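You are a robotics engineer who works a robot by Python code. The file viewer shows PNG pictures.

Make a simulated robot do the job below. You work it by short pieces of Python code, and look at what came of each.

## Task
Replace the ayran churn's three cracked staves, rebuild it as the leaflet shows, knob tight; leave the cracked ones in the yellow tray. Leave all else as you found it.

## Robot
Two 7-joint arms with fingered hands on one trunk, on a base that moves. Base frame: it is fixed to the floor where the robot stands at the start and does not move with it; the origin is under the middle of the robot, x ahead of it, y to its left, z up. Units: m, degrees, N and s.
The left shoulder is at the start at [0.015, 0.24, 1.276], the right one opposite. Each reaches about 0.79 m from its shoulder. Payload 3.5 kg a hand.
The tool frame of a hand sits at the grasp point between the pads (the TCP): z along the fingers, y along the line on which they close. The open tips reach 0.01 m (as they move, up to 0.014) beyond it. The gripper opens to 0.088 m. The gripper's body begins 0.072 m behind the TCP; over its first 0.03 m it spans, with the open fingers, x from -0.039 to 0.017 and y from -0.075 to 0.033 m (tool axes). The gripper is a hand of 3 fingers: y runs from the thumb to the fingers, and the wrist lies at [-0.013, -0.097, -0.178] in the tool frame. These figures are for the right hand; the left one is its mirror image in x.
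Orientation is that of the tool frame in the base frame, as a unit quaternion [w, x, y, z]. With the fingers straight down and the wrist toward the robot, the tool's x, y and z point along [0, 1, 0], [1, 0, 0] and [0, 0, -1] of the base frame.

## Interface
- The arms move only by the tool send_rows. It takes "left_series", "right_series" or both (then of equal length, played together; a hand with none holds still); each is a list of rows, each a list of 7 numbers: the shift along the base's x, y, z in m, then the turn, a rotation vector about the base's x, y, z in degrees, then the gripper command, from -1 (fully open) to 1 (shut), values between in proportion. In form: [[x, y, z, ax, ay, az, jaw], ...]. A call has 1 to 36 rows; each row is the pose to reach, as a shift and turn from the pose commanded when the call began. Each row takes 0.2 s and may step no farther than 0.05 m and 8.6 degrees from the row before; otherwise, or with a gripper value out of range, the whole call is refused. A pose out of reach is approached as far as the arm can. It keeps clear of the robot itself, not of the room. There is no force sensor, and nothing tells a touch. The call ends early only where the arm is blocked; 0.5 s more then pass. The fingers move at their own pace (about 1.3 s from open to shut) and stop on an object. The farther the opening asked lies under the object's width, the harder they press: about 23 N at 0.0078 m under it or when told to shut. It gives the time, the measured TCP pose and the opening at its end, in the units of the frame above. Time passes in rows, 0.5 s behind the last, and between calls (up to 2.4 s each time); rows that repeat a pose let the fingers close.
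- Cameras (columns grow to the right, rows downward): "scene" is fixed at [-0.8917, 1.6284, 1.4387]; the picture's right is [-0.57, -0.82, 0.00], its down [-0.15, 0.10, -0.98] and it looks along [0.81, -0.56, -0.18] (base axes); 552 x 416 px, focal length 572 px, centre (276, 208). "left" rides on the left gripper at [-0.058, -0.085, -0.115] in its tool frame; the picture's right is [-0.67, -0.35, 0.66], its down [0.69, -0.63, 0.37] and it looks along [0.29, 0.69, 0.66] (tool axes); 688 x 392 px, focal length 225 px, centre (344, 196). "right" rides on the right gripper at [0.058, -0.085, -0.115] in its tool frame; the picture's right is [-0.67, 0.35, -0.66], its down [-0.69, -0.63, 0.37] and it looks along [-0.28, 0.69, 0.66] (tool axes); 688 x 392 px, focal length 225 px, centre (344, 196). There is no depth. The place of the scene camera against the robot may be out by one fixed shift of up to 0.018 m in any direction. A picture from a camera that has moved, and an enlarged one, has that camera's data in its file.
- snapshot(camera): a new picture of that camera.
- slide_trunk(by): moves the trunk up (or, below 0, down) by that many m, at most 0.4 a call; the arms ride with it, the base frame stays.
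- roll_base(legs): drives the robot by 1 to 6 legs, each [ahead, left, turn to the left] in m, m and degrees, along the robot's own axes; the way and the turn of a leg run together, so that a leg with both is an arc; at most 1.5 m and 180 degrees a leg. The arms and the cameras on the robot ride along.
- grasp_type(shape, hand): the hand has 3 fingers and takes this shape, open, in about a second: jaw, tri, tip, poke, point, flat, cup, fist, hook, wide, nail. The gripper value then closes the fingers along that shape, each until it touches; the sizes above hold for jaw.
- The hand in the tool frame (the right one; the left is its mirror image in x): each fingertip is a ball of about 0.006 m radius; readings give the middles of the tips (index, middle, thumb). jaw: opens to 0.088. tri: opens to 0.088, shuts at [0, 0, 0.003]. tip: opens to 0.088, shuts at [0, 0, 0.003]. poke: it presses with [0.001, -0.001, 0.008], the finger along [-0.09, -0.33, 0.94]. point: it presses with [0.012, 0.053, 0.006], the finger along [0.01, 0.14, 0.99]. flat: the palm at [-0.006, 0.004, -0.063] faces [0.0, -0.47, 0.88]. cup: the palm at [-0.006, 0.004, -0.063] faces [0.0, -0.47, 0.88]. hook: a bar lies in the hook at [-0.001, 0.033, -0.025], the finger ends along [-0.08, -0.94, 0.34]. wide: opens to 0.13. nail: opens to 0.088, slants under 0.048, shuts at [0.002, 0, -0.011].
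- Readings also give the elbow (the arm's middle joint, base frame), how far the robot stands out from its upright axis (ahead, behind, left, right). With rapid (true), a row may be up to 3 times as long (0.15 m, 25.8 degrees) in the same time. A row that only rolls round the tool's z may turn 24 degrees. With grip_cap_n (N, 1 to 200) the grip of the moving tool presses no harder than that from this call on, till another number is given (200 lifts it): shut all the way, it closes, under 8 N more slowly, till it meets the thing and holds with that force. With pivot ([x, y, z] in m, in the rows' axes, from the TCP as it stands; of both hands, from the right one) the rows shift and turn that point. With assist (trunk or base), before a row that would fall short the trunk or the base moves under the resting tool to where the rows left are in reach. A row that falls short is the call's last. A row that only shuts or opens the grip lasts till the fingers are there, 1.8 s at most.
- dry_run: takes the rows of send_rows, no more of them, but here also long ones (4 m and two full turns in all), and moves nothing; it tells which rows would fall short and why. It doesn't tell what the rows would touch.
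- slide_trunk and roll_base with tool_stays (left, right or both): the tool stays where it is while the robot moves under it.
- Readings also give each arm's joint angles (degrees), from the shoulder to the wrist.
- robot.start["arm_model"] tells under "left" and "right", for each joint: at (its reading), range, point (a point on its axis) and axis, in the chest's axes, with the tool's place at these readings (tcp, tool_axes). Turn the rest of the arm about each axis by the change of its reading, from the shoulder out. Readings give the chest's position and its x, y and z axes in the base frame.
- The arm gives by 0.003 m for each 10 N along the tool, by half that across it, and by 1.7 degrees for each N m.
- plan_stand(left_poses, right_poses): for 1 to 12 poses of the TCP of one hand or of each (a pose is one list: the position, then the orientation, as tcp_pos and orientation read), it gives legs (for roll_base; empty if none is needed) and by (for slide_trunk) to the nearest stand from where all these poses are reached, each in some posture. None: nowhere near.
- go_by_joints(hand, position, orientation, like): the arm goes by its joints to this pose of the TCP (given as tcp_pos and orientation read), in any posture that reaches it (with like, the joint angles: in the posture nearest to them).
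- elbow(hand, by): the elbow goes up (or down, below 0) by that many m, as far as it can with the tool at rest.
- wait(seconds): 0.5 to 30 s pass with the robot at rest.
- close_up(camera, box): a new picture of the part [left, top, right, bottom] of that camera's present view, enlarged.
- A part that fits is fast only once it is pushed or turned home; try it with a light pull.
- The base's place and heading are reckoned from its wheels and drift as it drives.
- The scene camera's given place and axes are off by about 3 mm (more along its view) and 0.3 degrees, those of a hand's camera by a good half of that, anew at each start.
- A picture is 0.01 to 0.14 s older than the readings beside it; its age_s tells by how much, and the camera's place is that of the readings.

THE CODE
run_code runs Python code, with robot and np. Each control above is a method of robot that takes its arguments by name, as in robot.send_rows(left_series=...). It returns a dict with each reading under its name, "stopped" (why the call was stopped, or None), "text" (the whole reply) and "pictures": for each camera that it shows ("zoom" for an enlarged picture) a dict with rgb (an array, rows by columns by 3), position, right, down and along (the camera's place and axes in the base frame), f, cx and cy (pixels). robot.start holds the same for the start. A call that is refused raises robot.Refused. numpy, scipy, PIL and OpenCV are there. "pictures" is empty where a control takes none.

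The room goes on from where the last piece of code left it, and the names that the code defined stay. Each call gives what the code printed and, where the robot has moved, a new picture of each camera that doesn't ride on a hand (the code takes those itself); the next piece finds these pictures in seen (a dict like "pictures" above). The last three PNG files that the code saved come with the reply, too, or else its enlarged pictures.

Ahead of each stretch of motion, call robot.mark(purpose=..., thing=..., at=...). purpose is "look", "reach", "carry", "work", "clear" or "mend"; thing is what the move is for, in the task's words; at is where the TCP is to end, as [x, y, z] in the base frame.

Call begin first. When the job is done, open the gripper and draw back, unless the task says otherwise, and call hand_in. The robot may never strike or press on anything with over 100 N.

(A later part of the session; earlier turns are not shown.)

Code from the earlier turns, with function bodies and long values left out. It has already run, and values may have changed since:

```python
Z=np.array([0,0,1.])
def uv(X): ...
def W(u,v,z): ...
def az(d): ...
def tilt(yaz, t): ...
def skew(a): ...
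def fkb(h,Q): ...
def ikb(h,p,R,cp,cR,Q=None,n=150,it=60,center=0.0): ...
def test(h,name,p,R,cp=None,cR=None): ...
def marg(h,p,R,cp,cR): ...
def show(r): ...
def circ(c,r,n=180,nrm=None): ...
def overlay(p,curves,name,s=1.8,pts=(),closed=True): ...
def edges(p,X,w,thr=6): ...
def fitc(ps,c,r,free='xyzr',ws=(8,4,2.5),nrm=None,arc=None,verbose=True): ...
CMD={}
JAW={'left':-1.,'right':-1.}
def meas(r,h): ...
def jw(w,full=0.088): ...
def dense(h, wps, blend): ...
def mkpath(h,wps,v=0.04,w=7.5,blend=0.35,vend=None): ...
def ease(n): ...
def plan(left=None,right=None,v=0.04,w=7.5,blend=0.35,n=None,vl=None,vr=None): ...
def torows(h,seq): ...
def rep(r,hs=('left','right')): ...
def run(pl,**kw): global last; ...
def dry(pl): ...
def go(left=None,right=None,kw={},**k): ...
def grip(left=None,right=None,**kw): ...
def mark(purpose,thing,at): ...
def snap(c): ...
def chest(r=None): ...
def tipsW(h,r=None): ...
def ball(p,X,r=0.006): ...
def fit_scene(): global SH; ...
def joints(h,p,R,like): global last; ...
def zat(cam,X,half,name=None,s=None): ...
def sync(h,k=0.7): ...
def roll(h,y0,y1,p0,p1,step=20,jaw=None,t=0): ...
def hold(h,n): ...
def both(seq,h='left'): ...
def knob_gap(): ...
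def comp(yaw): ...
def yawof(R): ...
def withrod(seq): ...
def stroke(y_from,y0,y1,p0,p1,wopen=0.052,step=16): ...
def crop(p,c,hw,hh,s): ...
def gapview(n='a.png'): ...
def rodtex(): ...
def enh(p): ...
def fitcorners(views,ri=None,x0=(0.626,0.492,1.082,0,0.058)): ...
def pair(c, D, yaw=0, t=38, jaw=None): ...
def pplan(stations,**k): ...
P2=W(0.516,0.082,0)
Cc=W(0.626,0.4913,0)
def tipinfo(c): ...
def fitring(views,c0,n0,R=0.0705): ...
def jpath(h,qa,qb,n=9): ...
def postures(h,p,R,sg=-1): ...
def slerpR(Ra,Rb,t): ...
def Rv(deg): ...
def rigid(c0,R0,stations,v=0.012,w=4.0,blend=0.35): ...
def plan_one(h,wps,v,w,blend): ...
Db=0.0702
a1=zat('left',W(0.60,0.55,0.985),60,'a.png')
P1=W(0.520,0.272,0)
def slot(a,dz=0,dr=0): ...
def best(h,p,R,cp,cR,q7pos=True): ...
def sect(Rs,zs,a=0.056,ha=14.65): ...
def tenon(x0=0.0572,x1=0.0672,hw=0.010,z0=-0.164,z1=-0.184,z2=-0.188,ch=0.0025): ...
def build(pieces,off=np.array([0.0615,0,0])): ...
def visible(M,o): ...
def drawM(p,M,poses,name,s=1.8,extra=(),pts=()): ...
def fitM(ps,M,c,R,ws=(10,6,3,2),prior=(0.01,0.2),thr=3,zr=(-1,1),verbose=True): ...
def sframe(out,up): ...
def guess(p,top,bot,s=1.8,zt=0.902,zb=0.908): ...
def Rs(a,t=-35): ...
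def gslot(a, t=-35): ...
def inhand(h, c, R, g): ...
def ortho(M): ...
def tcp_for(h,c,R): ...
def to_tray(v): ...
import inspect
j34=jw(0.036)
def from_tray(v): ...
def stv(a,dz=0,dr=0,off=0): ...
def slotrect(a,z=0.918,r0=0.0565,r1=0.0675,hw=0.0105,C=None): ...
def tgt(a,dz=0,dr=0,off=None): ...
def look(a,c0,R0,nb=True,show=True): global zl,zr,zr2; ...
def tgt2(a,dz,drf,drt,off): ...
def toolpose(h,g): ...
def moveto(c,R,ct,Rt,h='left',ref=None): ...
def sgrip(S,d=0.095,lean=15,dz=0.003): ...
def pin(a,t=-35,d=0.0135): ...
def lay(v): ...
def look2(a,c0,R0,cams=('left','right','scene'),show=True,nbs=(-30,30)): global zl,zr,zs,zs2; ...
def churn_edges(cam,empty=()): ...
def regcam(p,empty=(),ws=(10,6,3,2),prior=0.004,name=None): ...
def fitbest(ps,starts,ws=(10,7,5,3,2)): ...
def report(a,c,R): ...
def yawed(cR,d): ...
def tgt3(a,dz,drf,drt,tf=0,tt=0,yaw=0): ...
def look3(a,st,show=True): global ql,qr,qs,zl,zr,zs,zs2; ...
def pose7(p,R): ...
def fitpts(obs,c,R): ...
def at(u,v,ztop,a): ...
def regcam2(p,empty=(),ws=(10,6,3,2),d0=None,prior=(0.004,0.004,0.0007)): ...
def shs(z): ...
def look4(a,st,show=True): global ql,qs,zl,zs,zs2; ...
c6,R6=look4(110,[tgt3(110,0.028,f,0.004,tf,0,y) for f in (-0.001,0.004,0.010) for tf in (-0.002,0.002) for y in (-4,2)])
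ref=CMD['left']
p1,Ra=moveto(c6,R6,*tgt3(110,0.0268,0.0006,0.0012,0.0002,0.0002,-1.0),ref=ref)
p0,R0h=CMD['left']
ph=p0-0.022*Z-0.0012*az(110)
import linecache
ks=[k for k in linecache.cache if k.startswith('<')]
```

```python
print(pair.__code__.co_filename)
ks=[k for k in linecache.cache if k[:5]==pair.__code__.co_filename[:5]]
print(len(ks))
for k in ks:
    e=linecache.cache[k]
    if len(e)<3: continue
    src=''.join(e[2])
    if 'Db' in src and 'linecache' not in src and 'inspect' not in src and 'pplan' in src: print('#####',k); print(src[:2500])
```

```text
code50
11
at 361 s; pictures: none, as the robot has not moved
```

```python
ks=[k for k in linecache.cache if k.startswith('code')]
print(len(ks))
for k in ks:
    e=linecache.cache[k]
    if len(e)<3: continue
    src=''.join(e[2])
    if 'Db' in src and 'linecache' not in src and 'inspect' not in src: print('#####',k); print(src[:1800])
```

```text
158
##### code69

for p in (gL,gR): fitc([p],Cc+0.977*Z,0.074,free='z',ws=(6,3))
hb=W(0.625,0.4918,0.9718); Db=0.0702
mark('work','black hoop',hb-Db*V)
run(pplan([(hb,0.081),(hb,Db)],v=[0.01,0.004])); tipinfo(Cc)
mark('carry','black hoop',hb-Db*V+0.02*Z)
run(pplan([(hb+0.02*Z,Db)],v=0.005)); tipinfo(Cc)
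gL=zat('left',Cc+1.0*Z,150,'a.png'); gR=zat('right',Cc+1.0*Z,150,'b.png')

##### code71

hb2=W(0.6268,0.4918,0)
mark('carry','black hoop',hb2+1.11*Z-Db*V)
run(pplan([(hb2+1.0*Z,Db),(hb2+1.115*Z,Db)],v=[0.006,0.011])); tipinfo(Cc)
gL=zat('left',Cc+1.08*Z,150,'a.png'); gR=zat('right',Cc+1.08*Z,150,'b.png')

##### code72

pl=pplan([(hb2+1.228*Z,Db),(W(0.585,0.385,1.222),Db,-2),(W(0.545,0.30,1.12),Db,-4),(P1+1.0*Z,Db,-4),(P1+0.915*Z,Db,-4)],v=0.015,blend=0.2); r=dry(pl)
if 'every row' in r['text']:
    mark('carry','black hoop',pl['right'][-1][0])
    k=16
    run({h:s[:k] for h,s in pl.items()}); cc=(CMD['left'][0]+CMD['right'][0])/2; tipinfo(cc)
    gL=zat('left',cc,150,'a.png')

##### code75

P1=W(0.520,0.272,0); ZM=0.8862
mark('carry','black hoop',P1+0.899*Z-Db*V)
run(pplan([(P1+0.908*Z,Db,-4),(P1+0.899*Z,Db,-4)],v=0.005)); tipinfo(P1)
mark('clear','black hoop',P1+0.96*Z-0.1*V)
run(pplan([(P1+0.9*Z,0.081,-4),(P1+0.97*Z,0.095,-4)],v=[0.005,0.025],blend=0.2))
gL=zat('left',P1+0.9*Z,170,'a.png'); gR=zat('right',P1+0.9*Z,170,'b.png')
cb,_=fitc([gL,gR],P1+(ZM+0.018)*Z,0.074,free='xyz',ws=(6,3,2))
at 361 s; pictures: none, as the robot has not moved
```

```python
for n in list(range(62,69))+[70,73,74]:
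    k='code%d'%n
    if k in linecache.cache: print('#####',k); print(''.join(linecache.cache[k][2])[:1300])
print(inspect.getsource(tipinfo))
zl=zat('left',W(0.52,0.18,0.9),50); zs=zat('scene',W(0.52,0.18,0.9),35); zr=snap('right')
cb,_=fitc([zl,shs(zs)],W(0.5215,0.273,0.9045),0.074,free='xyz',ws=(8,5,3,2))
ck,_=fitc([zl,shs(zs)],W(0.516,0.081,0.9045),0.0705,free='xyz',ws=(8,5,3,2))
overlay(zl,[circ(cb,0.074),circ(ck,0.0705)],'a.png',1.6); overlay(shs(zs),[circ(cb,0.074),circ(ck,0.0705)],'b.png',2)
```

```text
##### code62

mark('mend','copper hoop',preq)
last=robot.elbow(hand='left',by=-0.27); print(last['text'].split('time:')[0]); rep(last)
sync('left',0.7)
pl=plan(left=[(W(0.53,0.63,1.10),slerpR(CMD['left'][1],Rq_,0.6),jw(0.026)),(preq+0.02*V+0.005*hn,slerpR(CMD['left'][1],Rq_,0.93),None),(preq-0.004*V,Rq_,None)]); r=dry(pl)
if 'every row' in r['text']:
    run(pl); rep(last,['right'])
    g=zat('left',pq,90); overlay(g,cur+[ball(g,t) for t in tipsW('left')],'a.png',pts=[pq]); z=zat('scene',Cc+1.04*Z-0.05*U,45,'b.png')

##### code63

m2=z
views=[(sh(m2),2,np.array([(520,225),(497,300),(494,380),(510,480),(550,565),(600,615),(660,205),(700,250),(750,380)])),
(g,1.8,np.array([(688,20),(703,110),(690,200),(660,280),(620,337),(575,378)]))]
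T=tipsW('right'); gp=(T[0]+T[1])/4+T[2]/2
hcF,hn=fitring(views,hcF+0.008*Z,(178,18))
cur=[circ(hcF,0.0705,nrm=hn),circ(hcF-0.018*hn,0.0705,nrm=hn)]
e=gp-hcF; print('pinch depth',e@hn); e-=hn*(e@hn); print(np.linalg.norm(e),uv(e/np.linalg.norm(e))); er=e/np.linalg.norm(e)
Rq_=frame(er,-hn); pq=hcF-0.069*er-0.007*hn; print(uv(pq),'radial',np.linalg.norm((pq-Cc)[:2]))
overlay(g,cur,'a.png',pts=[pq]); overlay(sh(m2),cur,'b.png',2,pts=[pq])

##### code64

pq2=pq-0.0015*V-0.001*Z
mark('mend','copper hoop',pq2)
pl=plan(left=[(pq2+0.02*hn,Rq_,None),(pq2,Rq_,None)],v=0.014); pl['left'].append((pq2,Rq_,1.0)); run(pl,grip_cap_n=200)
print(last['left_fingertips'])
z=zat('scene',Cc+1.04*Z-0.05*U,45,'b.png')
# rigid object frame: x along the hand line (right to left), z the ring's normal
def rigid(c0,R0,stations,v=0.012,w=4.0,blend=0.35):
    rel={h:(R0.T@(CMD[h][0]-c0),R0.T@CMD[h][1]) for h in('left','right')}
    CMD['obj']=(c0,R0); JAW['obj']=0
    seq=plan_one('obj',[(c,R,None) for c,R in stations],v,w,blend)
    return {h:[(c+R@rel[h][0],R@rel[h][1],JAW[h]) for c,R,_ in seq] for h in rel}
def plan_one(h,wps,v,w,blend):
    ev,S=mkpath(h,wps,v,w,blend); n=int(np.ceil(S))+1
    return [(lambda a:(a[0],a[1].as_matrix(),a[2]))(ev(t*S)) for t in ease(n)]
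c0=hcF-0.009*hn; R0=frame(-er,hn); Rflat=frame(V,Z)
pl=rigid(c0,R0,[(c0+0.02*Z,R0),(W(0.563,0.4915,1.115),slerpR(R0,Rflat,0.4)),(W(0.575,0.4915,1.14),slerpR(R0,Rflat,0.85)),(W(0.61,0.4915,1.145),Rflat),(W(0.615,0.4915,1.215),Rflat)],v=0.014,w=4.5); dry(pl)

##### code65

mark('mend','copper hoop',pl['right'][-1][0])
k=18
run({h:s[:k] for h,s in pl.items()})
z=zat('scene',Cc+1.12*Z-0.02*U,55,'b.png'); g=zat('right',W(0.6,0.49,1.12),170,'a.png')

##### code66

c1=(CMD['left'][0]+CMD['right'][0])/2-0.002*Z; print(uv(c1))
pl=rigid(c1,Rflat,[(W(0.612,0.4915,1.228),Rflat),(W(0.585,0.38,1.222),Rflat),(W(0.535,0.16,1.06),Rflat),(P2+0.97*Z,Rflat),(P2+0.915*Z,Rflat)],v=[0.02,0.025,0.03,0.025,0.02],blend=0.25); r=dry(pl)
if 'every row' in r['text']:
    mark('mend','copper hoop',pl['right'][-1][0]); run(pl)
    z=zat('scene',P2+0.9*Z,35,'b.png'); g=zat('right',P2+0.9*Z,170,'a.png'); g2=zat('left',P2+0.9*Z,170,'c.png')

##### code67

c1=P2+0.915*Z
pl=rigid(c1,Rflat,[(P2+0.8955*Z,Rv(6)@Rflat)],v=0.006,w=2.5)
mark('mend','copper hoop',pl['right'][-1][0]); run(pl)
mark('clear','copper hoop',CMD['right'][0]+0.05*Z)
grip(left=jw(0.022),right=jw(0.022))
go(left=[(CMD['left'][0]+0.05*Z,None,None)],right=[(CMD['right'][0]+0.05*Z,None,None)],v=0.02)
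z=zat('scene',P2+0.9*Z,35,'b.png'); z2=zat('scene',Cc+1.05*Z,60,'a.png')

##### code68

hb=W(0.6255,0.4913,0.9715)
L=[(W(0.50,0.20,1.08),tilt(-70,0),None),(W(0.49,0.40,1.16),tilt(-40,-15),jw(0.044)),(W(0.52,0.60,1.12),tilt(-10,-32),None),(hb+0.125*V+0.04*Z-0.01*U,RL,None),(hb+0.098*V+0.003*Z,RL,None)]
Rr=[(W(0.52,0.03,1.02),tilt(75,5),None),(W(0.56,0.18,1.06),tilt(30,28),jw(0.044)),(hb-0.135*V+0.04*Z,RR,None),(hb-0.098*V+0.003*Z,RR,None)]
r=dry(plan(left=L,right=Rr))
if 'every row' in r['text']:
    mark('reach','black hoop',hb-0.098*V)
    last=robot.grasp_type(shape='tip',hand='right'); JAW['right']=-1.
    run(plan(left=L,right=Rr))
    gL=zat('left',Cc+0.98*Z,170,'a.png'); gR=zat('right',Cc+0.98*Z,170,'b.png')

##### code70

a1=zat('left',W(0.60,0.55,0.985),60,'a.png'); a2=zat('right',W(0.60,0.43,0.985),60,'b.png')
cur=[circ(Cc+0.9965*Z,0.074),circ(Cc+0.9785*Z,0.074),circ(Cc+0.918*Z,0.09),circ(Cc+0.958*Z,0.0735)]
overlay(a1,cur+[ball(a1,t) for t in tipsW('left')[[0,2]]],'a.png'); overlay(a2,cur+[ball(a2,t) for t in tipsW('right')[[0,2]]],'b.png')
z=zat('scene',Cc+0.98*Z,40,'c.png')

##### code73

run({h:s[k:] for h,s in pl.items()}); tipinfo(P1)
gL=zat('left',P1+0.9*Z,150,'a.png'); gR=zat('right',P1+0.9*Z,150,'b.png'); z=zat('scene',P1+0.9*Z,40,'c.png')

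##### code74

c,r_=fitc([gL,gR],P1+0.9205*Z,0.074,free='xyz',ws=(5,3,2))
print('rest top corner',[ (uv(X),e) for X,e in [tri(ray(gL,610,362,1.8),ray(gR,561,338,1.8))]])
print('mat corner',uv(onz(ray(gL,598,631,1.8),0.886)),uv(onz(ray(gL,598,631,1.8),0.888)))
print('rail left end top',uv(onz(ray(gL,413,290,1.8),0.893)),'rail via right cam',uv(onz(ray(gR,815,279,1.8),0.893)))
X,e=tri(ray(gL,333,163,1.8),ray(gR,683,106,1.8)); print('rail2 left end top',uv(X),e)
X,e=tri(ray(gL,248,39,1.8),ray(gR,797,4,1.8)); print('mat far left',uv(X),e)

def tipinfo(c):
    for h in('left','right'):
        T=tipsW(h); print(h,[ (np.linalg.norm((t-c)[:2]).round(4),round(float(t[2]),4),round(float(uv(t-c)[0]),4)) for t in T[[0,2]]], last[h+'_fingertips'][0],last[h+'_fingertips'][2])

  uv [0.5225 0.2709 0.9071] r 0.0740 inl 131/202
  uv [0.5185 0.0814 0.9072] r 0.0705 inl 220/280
at 361 s; pictures: a.png, b.png
```

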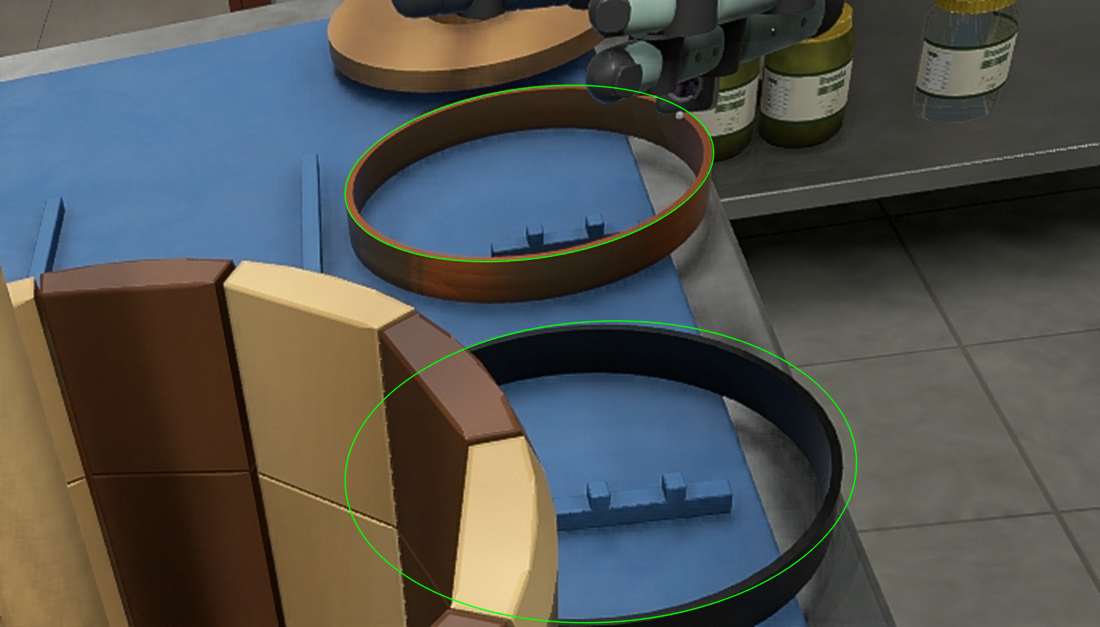

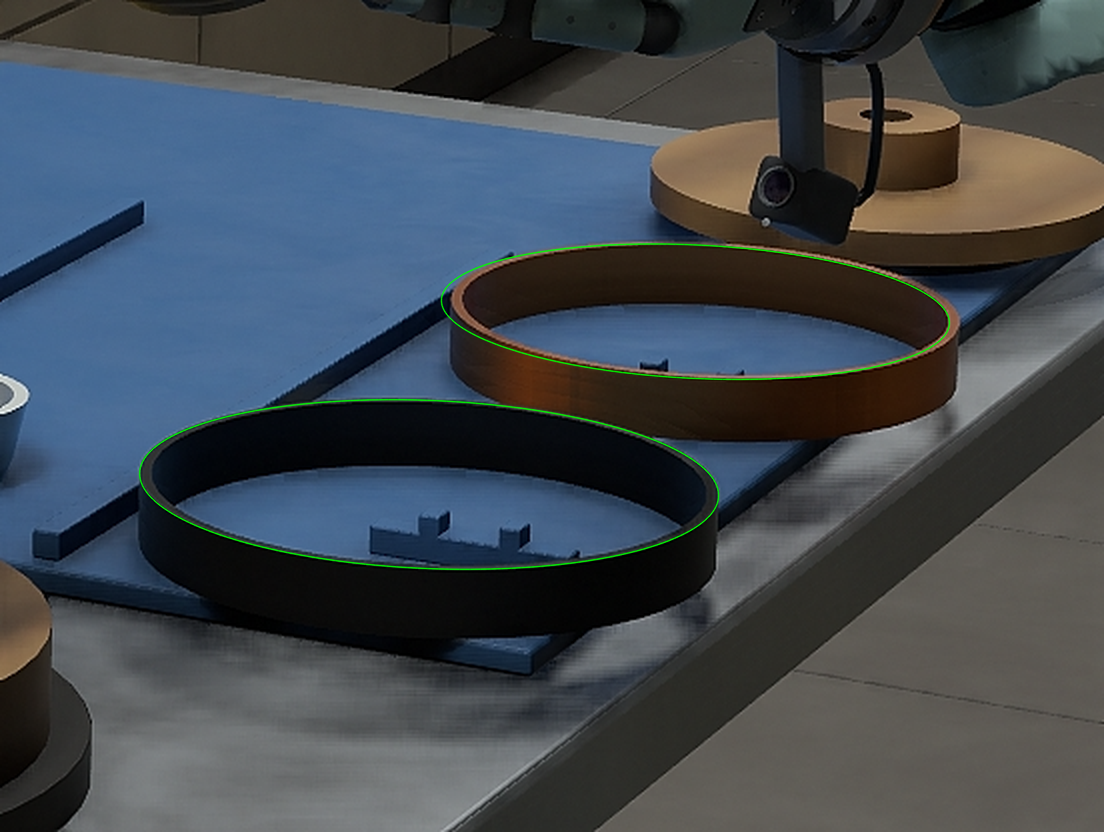

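```python
mark('clear','third spare stave',ph+0.05*Z)
run({'left':[(ph+0.004*Z,R0h,1.0)]}) if False else None
grip(left=j34)
PB=W(0.521,0.2725,0)
(la,Rla,_),(ra,Rra,_)=pair(PB+0.955*Z,0.095,-4)
L1=[(ph-0.010*R0h[:,2]+0.045*Z,R0h,None),(W(0.545,0.585,1.14),tilt(-45,-32),None),(W(0.485,0.53,1.12),tilt(-20,-37),None)]
R1=[(W(0.53,0.20,1.05),slerpR(CMD['right'][1],Rra,0.55),None)]
L2=[(W(0.49,0.42,1.03),tilt(-8,-38),jw(0.044)),(la,Rla,None)]
R2=[(W(0.518,0.17,1.02),slerpR(CMD['right'][1],Rra,0.92),jw(0.044)),(ra,Rra,None)]
r=dry(plan(left=L1+L2,right=R1+R2))
print('left postures at hoop'); postures('left',*pair(PB+0.90*Z,Db,-4)[0][:2])
print('left postures at top'); postures('left',*pair(Cc+1.228*Z,Db,0)[0][:2])
```

```text
t 363.0 stopped None
  left [0.6094 0.5479 1.0651] err mm [ 0.5 -1.   1.2] rot 0.3 w 0.0363 q [  55   53  -41   70  148 -101   -3] el [0.38 0.76 1.19]
dry 22 every row is in reach
left fingertips at the last pose, as now bent (base frame): [[0.34, 0.563, 0.958], [0.336, 0.573, 0.948], [0.293, 0.55, 0.956]]
right fingertips at the last pose, as now bent (base frame): [[0.426, 0.405, 0.955], [0.431, 0.395, 0.946], [0.342, 0.366, 0.953]]
left postures at hoop
   [  3   1 -19 108  41 -72  48] m23 [0.17 0.57 0.97]
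   [ 18  28 -44 109  36 -57  81] m34 [0.26 0.69 1.01]
   [ 27  36 -55 109  31 -52  96] m34 [0.29 0.72 1.05]
   [ 35  41 -66 110  26 -48 109] m34 [0.33 0.73 1.08]
   [ 46  44 -78 110  20 -46 125] m34 [0.36 0.73 1.12]
   [ 54  45 -88 110  14 -45 138] m33 [0.38 0.73 1.15]
   [ 63  44 -99 110   8 -45 152] m19 [0.41 0.71 1.18]
   [  72   42 -109  110    3  -47  166] m5 [0.43 0.69 1.21]
   [  87   34 -128  109   -4  -52 -166] m6 [0.46 0.64 1.27]
left postures at top
   [  49   20   24  107  109 -152   96] m12 [0.4  0.64 1.11]
   [  43   47    3  107  105 -108   83] m37 [0.35 0.76 1.15]
   [ 43  58  -5 107 105 -94  79] m37 [0.33 0.8  1.18]
   [ 45  68 -15 107 107 -80  76] m37 [0.32 0.82 1.22]
   [ 51  77 -29 107 110 -67  72] m36 [0.3  0.83 1.27]
   [ 104  -14   99  109   25 -156   23] m7 [0.43 0.42 1.3 ]
   [ 111  -13  108  109    8 -144    7] m10 [0.42 0.41 1.33]
   [ 118  -10  116  108   -6 -133   -6] m13 [0.42 0.42 1.37]
   [ 123   -7  124  108  -17 -123  -15] m16 [0.41 0.42 1.4 ]
   [ 130   -2  132  108  -29 -112  -25] m14 [0.4  0.43 1.43]
at 363 s; pictures: scene
```

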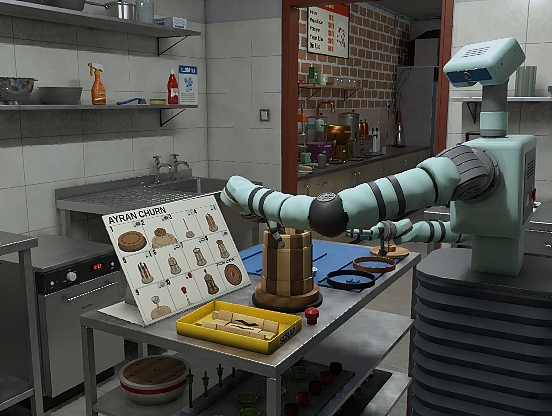

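```python
mark('reach','black hoop',ra)
go(left=L1,right=R1,v=0.035)
last=robot.grasp_type(shape='tip',hand='left'); JAW['left']=-1.
last=robot.grasp_type(shape='tip',hand='right'); JAW['right']=-1.
L2=[(W(0.485,0.45,1.06),tilt(-10,-38),jw(0.044)),(W(0.505,0.39,0.995),Rla,None),(la,Rla,None)]
R2=[(W(0.52,0.175,1.03),slerpR(CMD['right'][1],Rra,0.7),jw(0.044)),(ra+0.03*Z,Rra,None),(ra,Rra,None)]
go(left=L2,right=R2,v=0.03)
gL=zat('left',PB+0.9*Z,170); gR=zat('right',PB+0.9*Z,170)
cb,_=fitc([gL,gR],PB+0.9055*Z,0.074,free='xyz',ws=(6,3,2))
for g in (gL,gR): fitc([g],cb*[1,1,0]+0.9055*Z,0.074,free='xy',ws=(6,3,2))
overlay(gL,[circ(cb,0.074)],'a.png',1.6); overlay(gR,[circ(cb,0.074)],'b.png',1.6); zs=zat('scene',Cc+1.03*Z,55,'c.png')
```

```text
t 366.2 stopped None
  left [0.4861 0.5307 1.122 ] err mm [1.1 0.7 2. ] rot 0.2 w 0.0357 q [ 30  92 -32 130 114 -41  44] el [0.22 0.87 1.29]
  right [0.5305 0.1997 1.0489] err mm [ 0.5 -0.3 -1.1] rot 0.4 w 0.0809 q [  2  42 -26 136  15 -40  31] el [ 0.17 -0.1   1.04]
t 372.6 stopped None
  left [0.5278 0.3656 0.958 ] err mm [ 0.2 -1.7  3. ] rot 0.2 w 0.0445 q [ 30  43 -52 119  42 -60  98] el [0.3  0.75 1.08]
  right [0.5131 0.1773 0.9547] err mm [-1.2 -0.4 -0.3] rot 0.3 w 0.0423 q [  2  37 -18 124  55 -66  70] el [ 0.17 -0.08  1.02]
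  uv [0.522  0.2741 0.906 ] r 0.0740 inl 233/293
  uv [0.5219 0.2736 0.9055] r 0.0740 inl 155/160
  uv [0.5231 0.274  0.9055] r 0.0740 inl 112/144
at 373 s; pictures: scene, a.png, b.png, c.png
```

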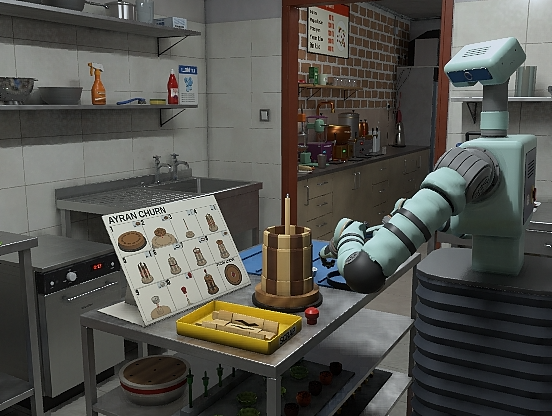

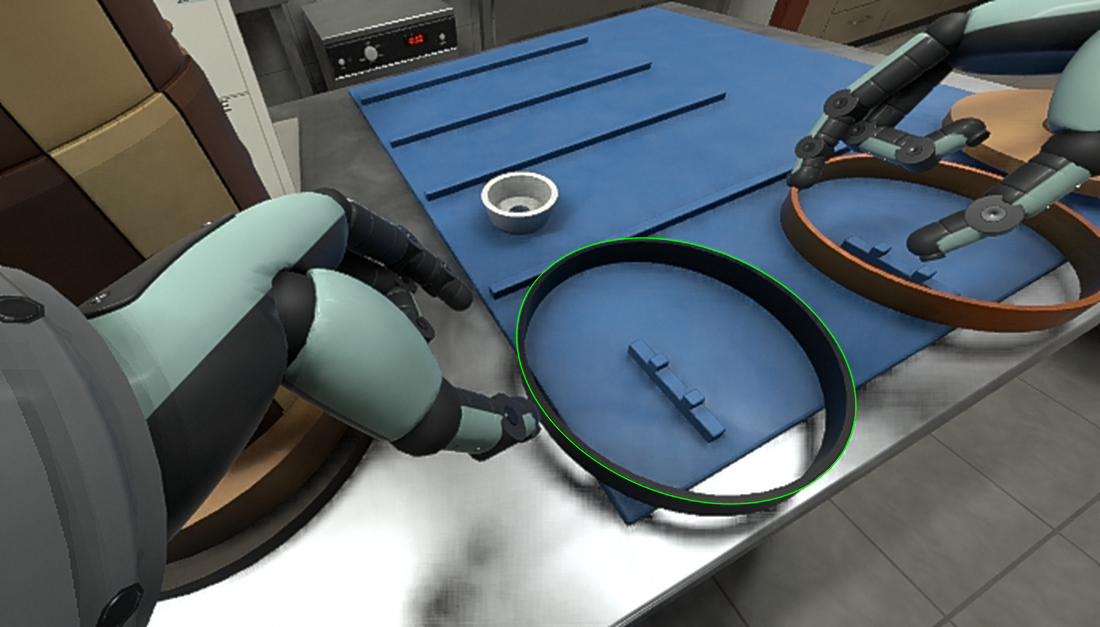

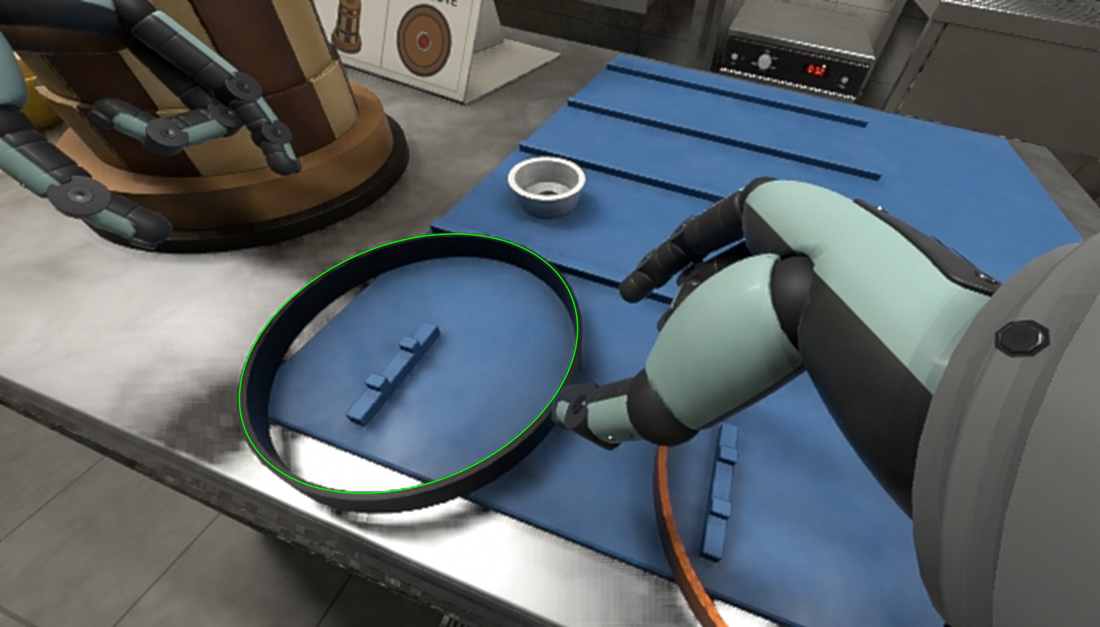

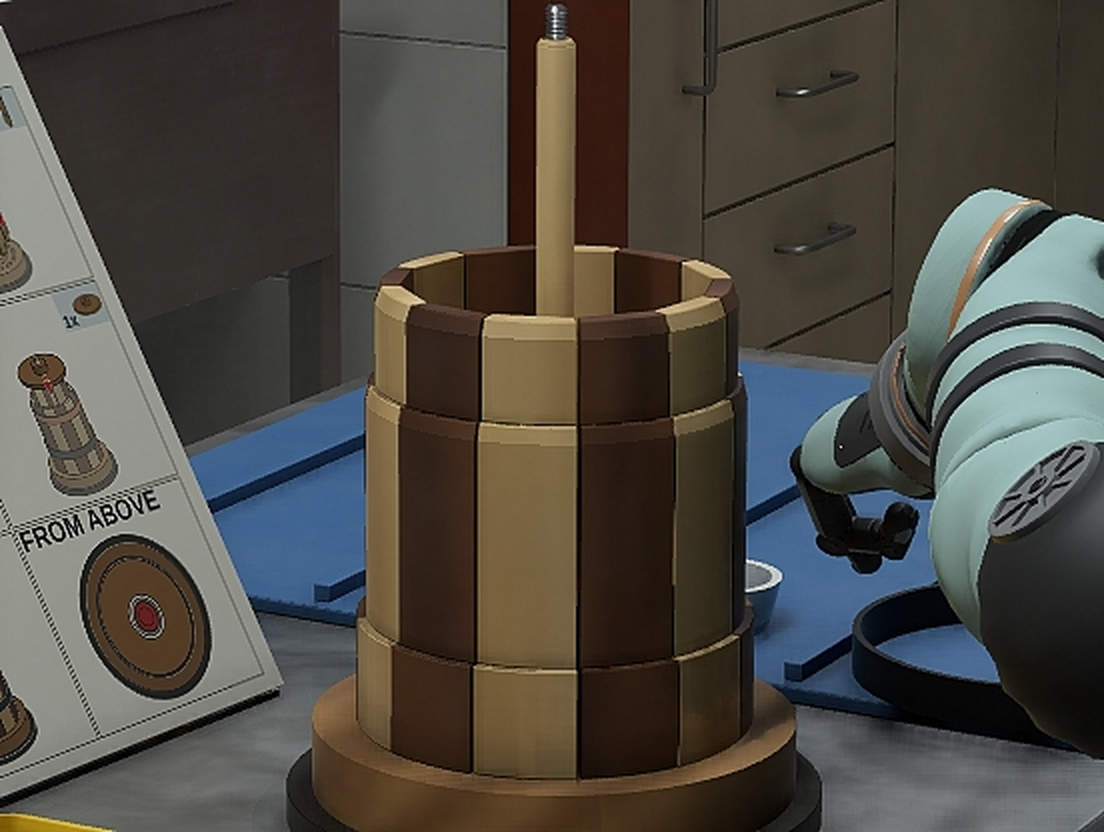

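```python
PB=W(0.522,0.2738,0)
mark('reach','black hoop',pair(PB+0.8995*Z,Db,-4)[1][0])
pl=pplan([(PB+0.92*Z,0.084,-4),(PB+0.8995*Z,0.081,-4)],v=[0.02,0.01])
pl['left']=[(p-0.0012*Z,R,j) for p,R,j in pl['left']]
run(pl); tipinfo(PB)
gL=zat('left',PB+0.9*Z,150,'a.png'); gR=zat('right',PB+0.9*Z,150,'b.png')
```

```text
t 373.9 stopped None
  left [0.529  0.3546 0.9006] err mm [1.3 0.  2.3] rot 0.2 w 0.0445 q [ 27  38 -55 110  33 -51  95] el [0.29 0.72 1.05]
  right [0.5165 0.1913 0.8987] err mm [ 0.2 -1.7 -0.8] rot 0.3 w 0.0424 q [  0  32 -22 116  48 -57  63] el [ 0.16 -0.06  1.  ]
left [(np.float64(0.0843), 0.8978, 0.0343), (np.float64(0.0848), 0.898, -0.022)] [0.0002, 0.0275, 0.0033] [0.0009, -0.029, 0.0027]
right [(np.float64(0.0856), 0.8964, 0.0222), (np.float64(0.0859), 0.8969, -0.0333)] [0.0001, 0.0276, 0.003] [-0.0001, -0.028, 0.0022]
at 374 s; pictures: scene, a.png, b.png
```

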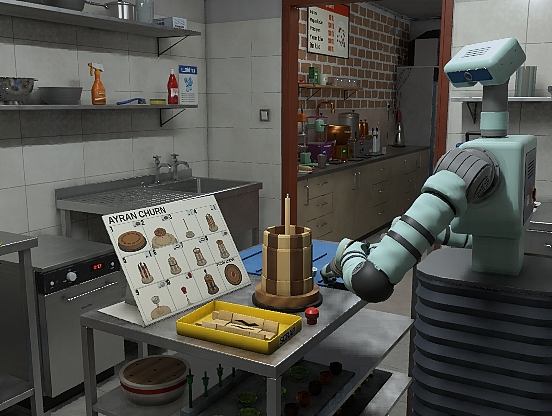

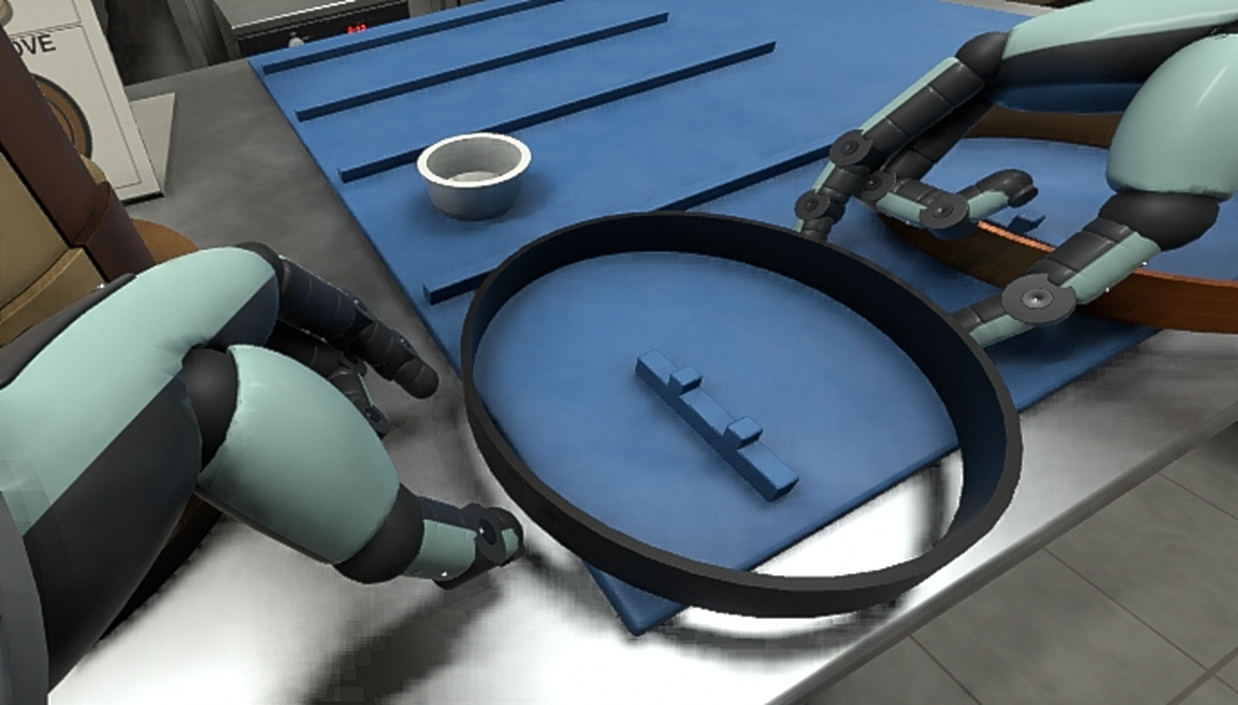

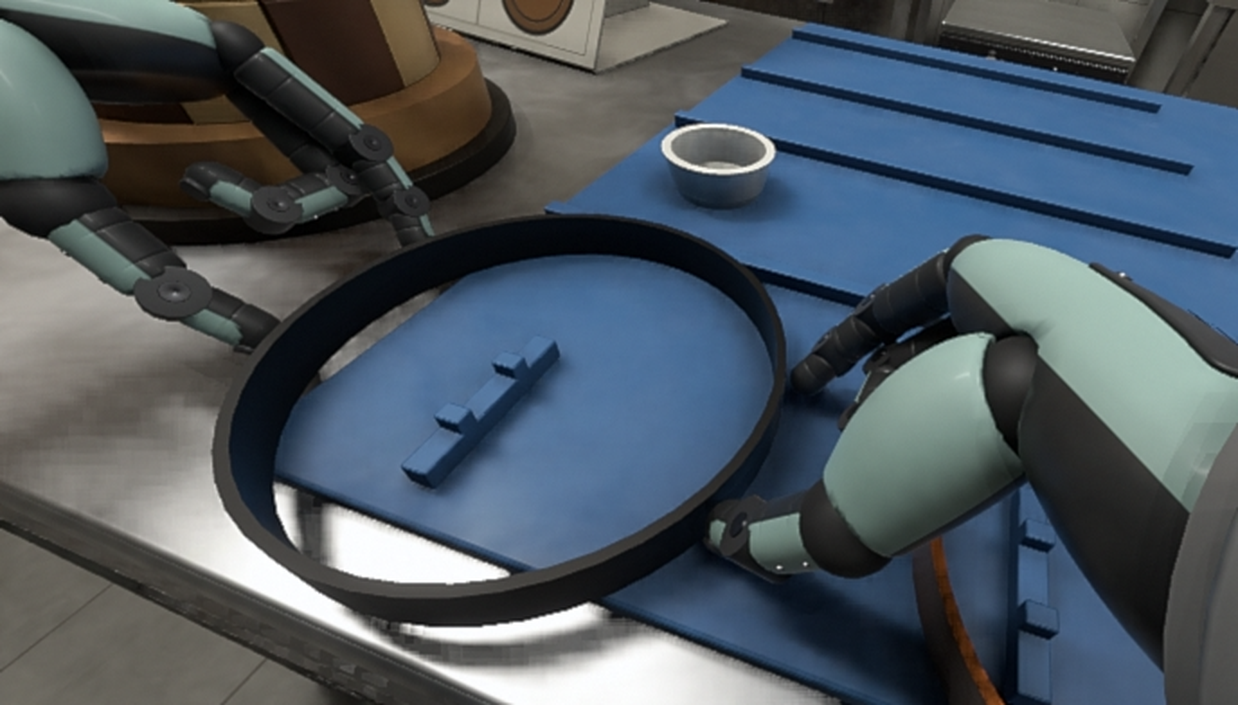

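```python
DL=-0.0012*Z
def pp(stations,**k):
    ps=[pair(*s) for s in stations]; return plan(left=[(a[0]+DL,a[1],a[2]) for a,b in ps],right=[b for a,b in ps],**k)
mark('reach','black hoop',pair(PB+0.8995*Z,Db,-4)[1][0])
run(pp([(PB+0.8995*Z,Db,-4)],v=0.004)); tipinfo(PB)
mark('carry','black hoop',pair(PB+0.925*Z,Db,-4)[1][0])
run(pp([(PB+0.925*Z,Db,-4)],v=0.007)); tipinfo(PB)
gL=zat('left',PB+0.925*Z,150); gR=zat('right',PB+0.925*Z,150)
cb,_=fitc([gL,gR],PB+0.931*Z,0.074,free='xyz',ws=(6,3,2))
overlay(gL,[circ(cb,0.074)],'a.png',1.6); overlay(gR,[circ(cb,0.074)],'b.png',1.6)
hb2=W(0.6258,0.4918,0)
plB=pp([(PB+1.0*Z,Db,-4),(W(0.545,0.30,1.12),Db,-4),(W(0.580,0.375,1.222),Db,-2),(hb2+1.228*Z,Db),(hb2+1.125*Z,Db)],v=0.015,blend=0.2); r=dry(plB); print(len(plB['left']))
```

```text
t 375.0 stopped None
  left [0.5277 0.346  0.9004] err mm [0.8 2.2 2.1] rot 0.6 w 0.0453 q [ 27  36 -55 110  33 -53  96] el [0.29 0.72 1.05]
  right [0.5178 0.1995 0.9001] err mm [ 0.7 -4.2  0.6] rot 0.4 w 0.0438 q [  1  30 -23 116  46 -59  64] el [ 0.16 -0.05  1.01]
left [(np.float64(0.0777), 0.8972, 0.0348), (np.float64(0.0773), 0.896, -0.0235)] [0.0013, 0.0292, 0.0028] [0.0023, -0.0292, 0.004]
right [(np.float64(0.08), 0.897, 0.0255), (np.float64(0.0804), 0.8966, -0.0328)] [-0.0014, 0.0298, 0.0029] [-0.0031, -0.0286, 0.0019]
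t 376.5 stopped None
  left [0.5284 0.3442 0.9255] err mm [1.5 0.3 1.7] rot 0.5 w 0.0412 q [ 29  37 -54 114  36 -57  98] el [0.3  0.72 1.05]
  right [0.5171 0.2009 0.9238] err mm [-0.  -2.9 -1.2] rot 0.2 w 0.0407 q [  2  31 -22 120  48 -64  68] el [ 0.17 -0.06  1.01]
left [(np.float64(0.073), 0.9226, 0.0329), (np.float64(0.0717), 0.9248, -0.0212)] [-0.0009, 0.0269, 0.0042] [-0.0025, -0.0273, 0.003]
right [(np.float64(0.0763), 0.9217, 0.0217), (np.float64(0.0772), 0.9228, -0.0315)] [0.0001, 0.0266, 0.0027] [-0.0002, -0.0267, 0.0012]
  uv [0.5223 0.2735 0.931 ] r 0.0740 inl 40/79
dry 39 every row is in reach
left fingertips at the last pose, as now bent (base frame): [[0.344, 0.786, 1.123], [0.303, 0.804, 1.152], [0.297, 0.763, 1.125]]
right fingertips at the last pose, as now bent (base frame): [[0.403, 0.664, 1.122], [0.392, 0.621, 1.153], [0.356, 0.64, 1.123]]
39
at 376 s; pictures: scene, a.png, b.png
```

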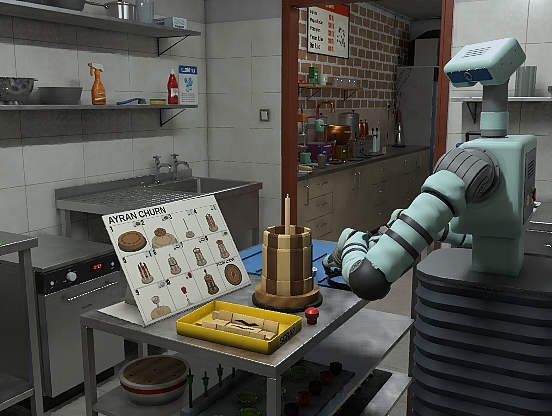

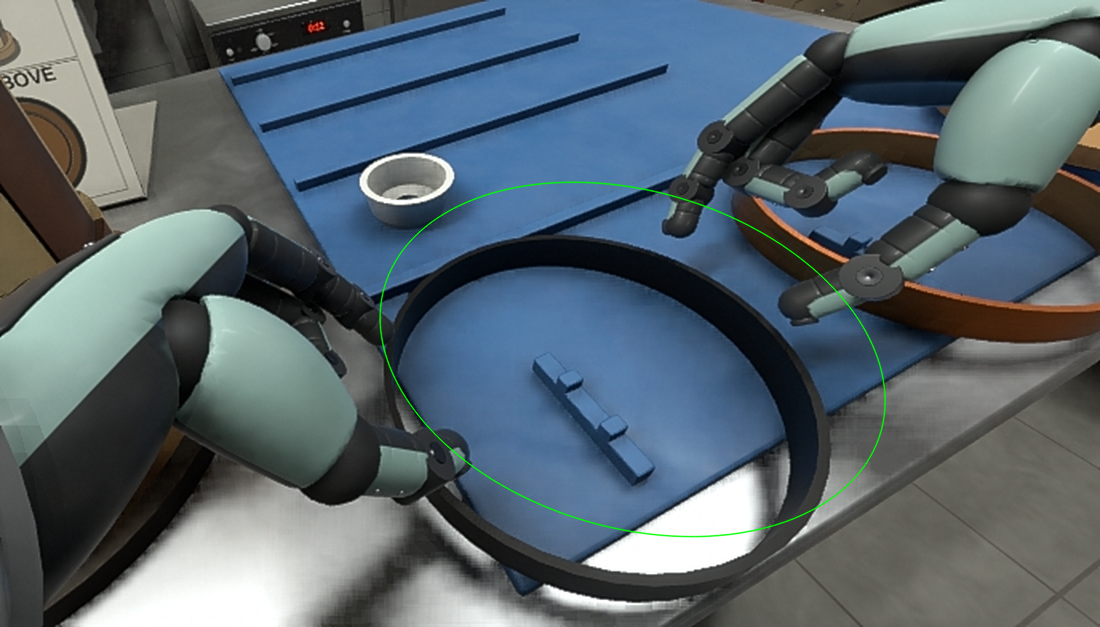

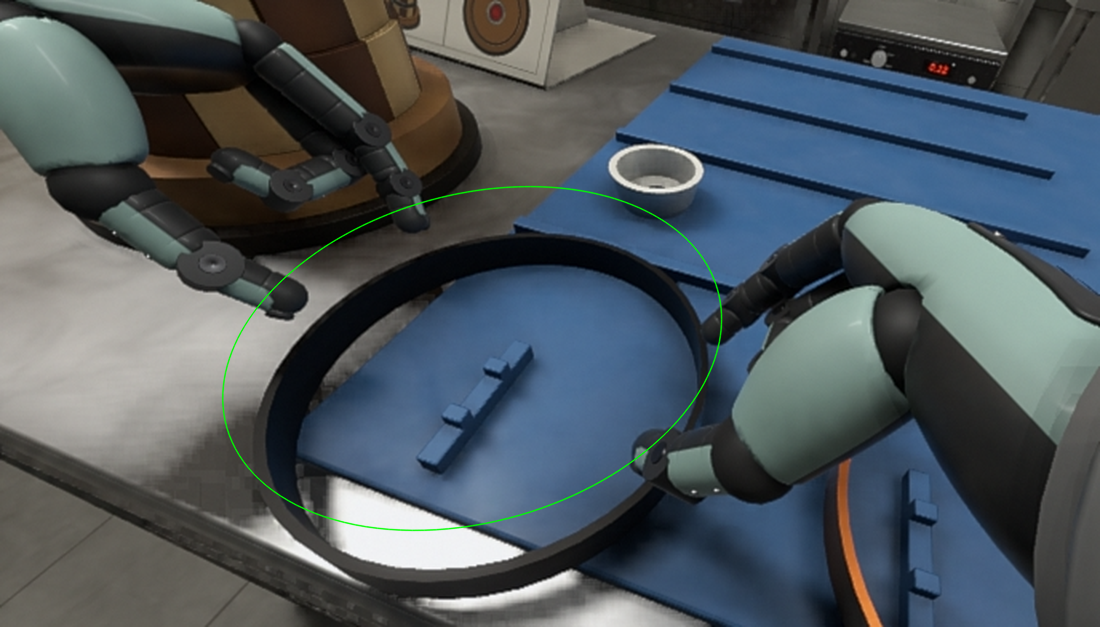

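```python
cb,_=fitc([gL,gR],PB+0.9055*Z,0.074,free='xyz',ws=(14,8,4,2))
for g in (gL,gR): fitc([g],cb*[1,1,0]+0.9055*Z,0.074,free='xy',ws=(6,3,2))
overlay(gL,[circ(cb,0.074)],'a.png',1.6); overlay(gR,[circ(cb,0.074)],'b.png',1.6)
overlay(a1,[],'c.png',1.6)
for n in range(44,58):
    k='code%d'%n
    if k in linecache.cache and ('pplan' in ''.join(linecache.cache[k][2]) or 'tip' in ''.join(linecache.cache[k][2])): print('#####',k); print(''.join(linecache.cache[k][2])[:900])
```

```text
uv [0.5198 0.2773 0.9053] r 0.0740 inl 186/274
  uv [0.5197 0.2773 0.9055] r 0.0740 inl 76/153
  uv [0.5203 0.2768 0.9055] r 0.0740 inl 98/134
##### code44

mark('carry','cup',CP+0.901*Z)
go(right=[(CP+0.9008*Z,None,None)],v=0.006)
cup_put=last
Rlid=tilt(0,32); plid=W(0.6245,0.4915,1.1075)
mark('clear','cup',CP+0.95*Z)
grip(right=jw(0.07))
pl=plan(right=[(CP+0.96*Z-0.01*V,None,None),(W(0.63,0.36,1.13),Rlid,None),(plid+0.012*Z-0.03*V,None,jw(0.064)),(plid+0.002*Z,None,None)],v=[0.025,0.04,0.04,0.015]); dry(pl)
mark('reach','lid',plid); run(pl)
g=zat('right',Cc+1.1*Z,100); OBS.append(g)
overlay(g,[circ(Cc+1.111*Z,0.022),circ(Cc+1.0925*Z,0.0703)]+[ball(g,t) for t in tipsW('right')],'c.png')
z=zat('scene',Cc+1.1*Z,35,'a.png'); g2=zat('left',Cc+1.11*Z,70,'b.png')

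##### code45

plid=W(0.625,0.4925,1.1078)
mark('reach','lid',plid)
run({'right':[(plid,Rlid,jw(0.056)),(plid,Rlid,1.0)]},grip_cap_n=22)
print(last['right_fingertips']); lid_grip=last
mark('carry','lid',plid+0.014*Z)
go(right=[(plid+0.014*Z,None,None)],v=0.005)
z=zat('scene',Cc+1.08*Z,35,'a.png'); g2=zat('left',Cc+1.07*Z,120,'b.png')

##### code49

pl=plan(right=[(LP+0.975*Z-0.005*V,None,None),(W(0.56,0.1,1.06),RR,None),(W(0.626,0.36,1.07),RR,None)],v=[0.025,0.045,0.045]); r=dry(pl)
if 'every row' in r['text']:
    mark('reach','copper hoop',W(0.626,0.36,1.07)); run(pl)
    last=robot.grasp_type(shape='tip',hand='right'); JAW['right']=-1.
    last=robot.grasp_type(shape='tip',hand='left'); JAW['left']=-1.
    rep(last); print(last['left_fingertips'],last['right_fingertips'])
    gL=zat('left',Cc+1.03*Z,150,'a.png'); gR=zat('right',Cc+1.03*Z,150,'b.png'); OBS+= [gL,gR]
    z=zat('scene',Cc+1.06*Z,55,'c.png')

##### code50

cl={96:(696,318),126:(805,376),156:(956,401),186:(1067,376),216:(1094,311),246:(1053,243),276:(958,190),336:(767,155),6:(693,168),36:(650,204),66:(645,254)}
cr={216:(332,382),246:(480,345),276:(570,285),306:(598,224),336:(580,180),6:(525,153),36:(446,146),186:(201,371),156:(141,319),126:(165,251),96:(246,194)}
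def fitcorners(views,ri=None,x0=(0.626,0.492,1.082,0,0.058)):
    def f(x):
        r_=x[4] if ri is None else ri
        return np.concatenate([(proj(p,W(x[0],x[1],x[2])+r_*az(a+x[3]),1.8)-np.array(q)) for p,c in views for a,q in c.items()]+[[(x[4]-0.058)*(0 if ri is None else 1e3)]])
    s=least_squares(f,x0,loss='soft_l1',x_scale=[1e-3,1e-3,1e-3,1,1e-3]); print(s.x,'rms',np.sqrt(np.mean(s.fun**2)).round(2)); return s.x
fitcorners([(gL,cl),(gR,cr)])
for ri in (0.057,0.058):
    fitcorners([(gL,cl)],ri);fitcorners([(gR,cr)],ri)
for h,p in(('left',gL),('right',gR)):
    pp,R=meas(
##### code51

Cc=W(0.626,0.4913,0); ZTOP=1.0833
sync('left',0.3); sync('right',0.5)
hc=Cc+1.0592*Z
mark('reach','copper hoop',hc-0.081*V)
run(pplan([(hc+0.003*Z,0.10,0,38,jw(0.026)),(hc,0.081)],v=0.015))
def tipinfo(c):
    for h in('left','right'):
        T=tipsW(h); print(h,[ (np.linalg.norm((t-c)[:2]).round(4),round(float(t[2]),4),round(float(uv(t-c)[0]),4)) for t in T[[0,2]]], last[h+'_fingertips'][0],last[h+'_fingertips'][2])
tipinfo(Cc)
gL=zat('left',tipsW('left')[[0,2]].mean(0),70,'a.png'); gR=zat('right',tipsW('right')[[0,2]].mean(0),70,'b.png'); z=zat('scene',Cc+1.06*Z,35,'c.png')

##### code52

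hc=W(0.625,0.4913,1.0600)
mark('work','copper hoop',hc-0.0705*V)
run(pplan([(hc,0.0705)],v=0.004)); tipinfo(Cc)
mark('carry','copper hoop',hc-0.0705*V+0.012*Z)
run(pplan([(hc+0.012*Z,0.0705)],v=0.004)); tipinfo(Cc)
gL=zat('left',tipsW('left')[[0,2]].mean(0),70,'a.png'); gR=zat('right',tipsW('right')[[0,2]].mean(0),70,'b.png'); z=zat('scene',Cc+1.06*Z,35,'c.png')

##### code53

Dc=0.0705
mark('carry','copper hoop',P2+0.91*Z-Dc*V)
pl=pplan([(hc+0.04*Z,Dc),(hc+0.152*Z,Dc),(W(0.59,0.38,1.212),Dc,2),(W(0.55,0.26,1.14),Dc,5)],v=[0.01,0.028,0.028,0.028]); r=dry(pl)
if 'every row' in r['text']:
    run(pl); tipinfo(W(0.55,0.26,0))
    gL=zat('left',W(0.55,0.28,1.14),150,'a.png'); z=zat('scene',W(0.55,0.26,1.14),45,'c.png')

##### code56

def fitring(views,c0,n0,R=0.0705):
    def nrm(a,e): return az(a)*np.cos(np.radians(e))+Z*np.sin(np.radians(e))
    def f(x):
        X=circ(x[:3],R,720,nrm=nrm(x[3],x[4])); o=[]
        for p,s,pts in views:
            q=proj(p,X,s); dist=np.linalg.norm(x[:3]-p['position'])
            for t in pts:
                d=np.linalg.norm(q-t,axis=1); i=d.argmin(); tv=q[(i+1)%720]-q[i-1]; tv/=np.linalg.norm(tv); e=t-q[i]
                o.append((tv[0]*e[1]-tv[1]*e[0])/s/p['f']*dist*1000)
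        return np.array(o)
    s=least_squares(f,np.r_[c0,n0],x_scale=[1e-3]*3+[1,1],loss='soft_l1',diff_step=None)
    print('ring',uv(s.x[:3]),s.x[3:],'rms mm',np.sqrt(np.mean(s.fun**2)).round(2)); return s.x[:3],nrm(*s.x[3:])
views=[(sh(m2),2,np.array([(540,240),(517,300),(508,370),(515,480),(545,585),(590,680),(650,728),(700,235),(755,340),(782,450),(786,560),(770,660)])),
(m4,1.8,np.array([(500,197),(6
at 376 s; pictures: a.png, b.png, c.png
```

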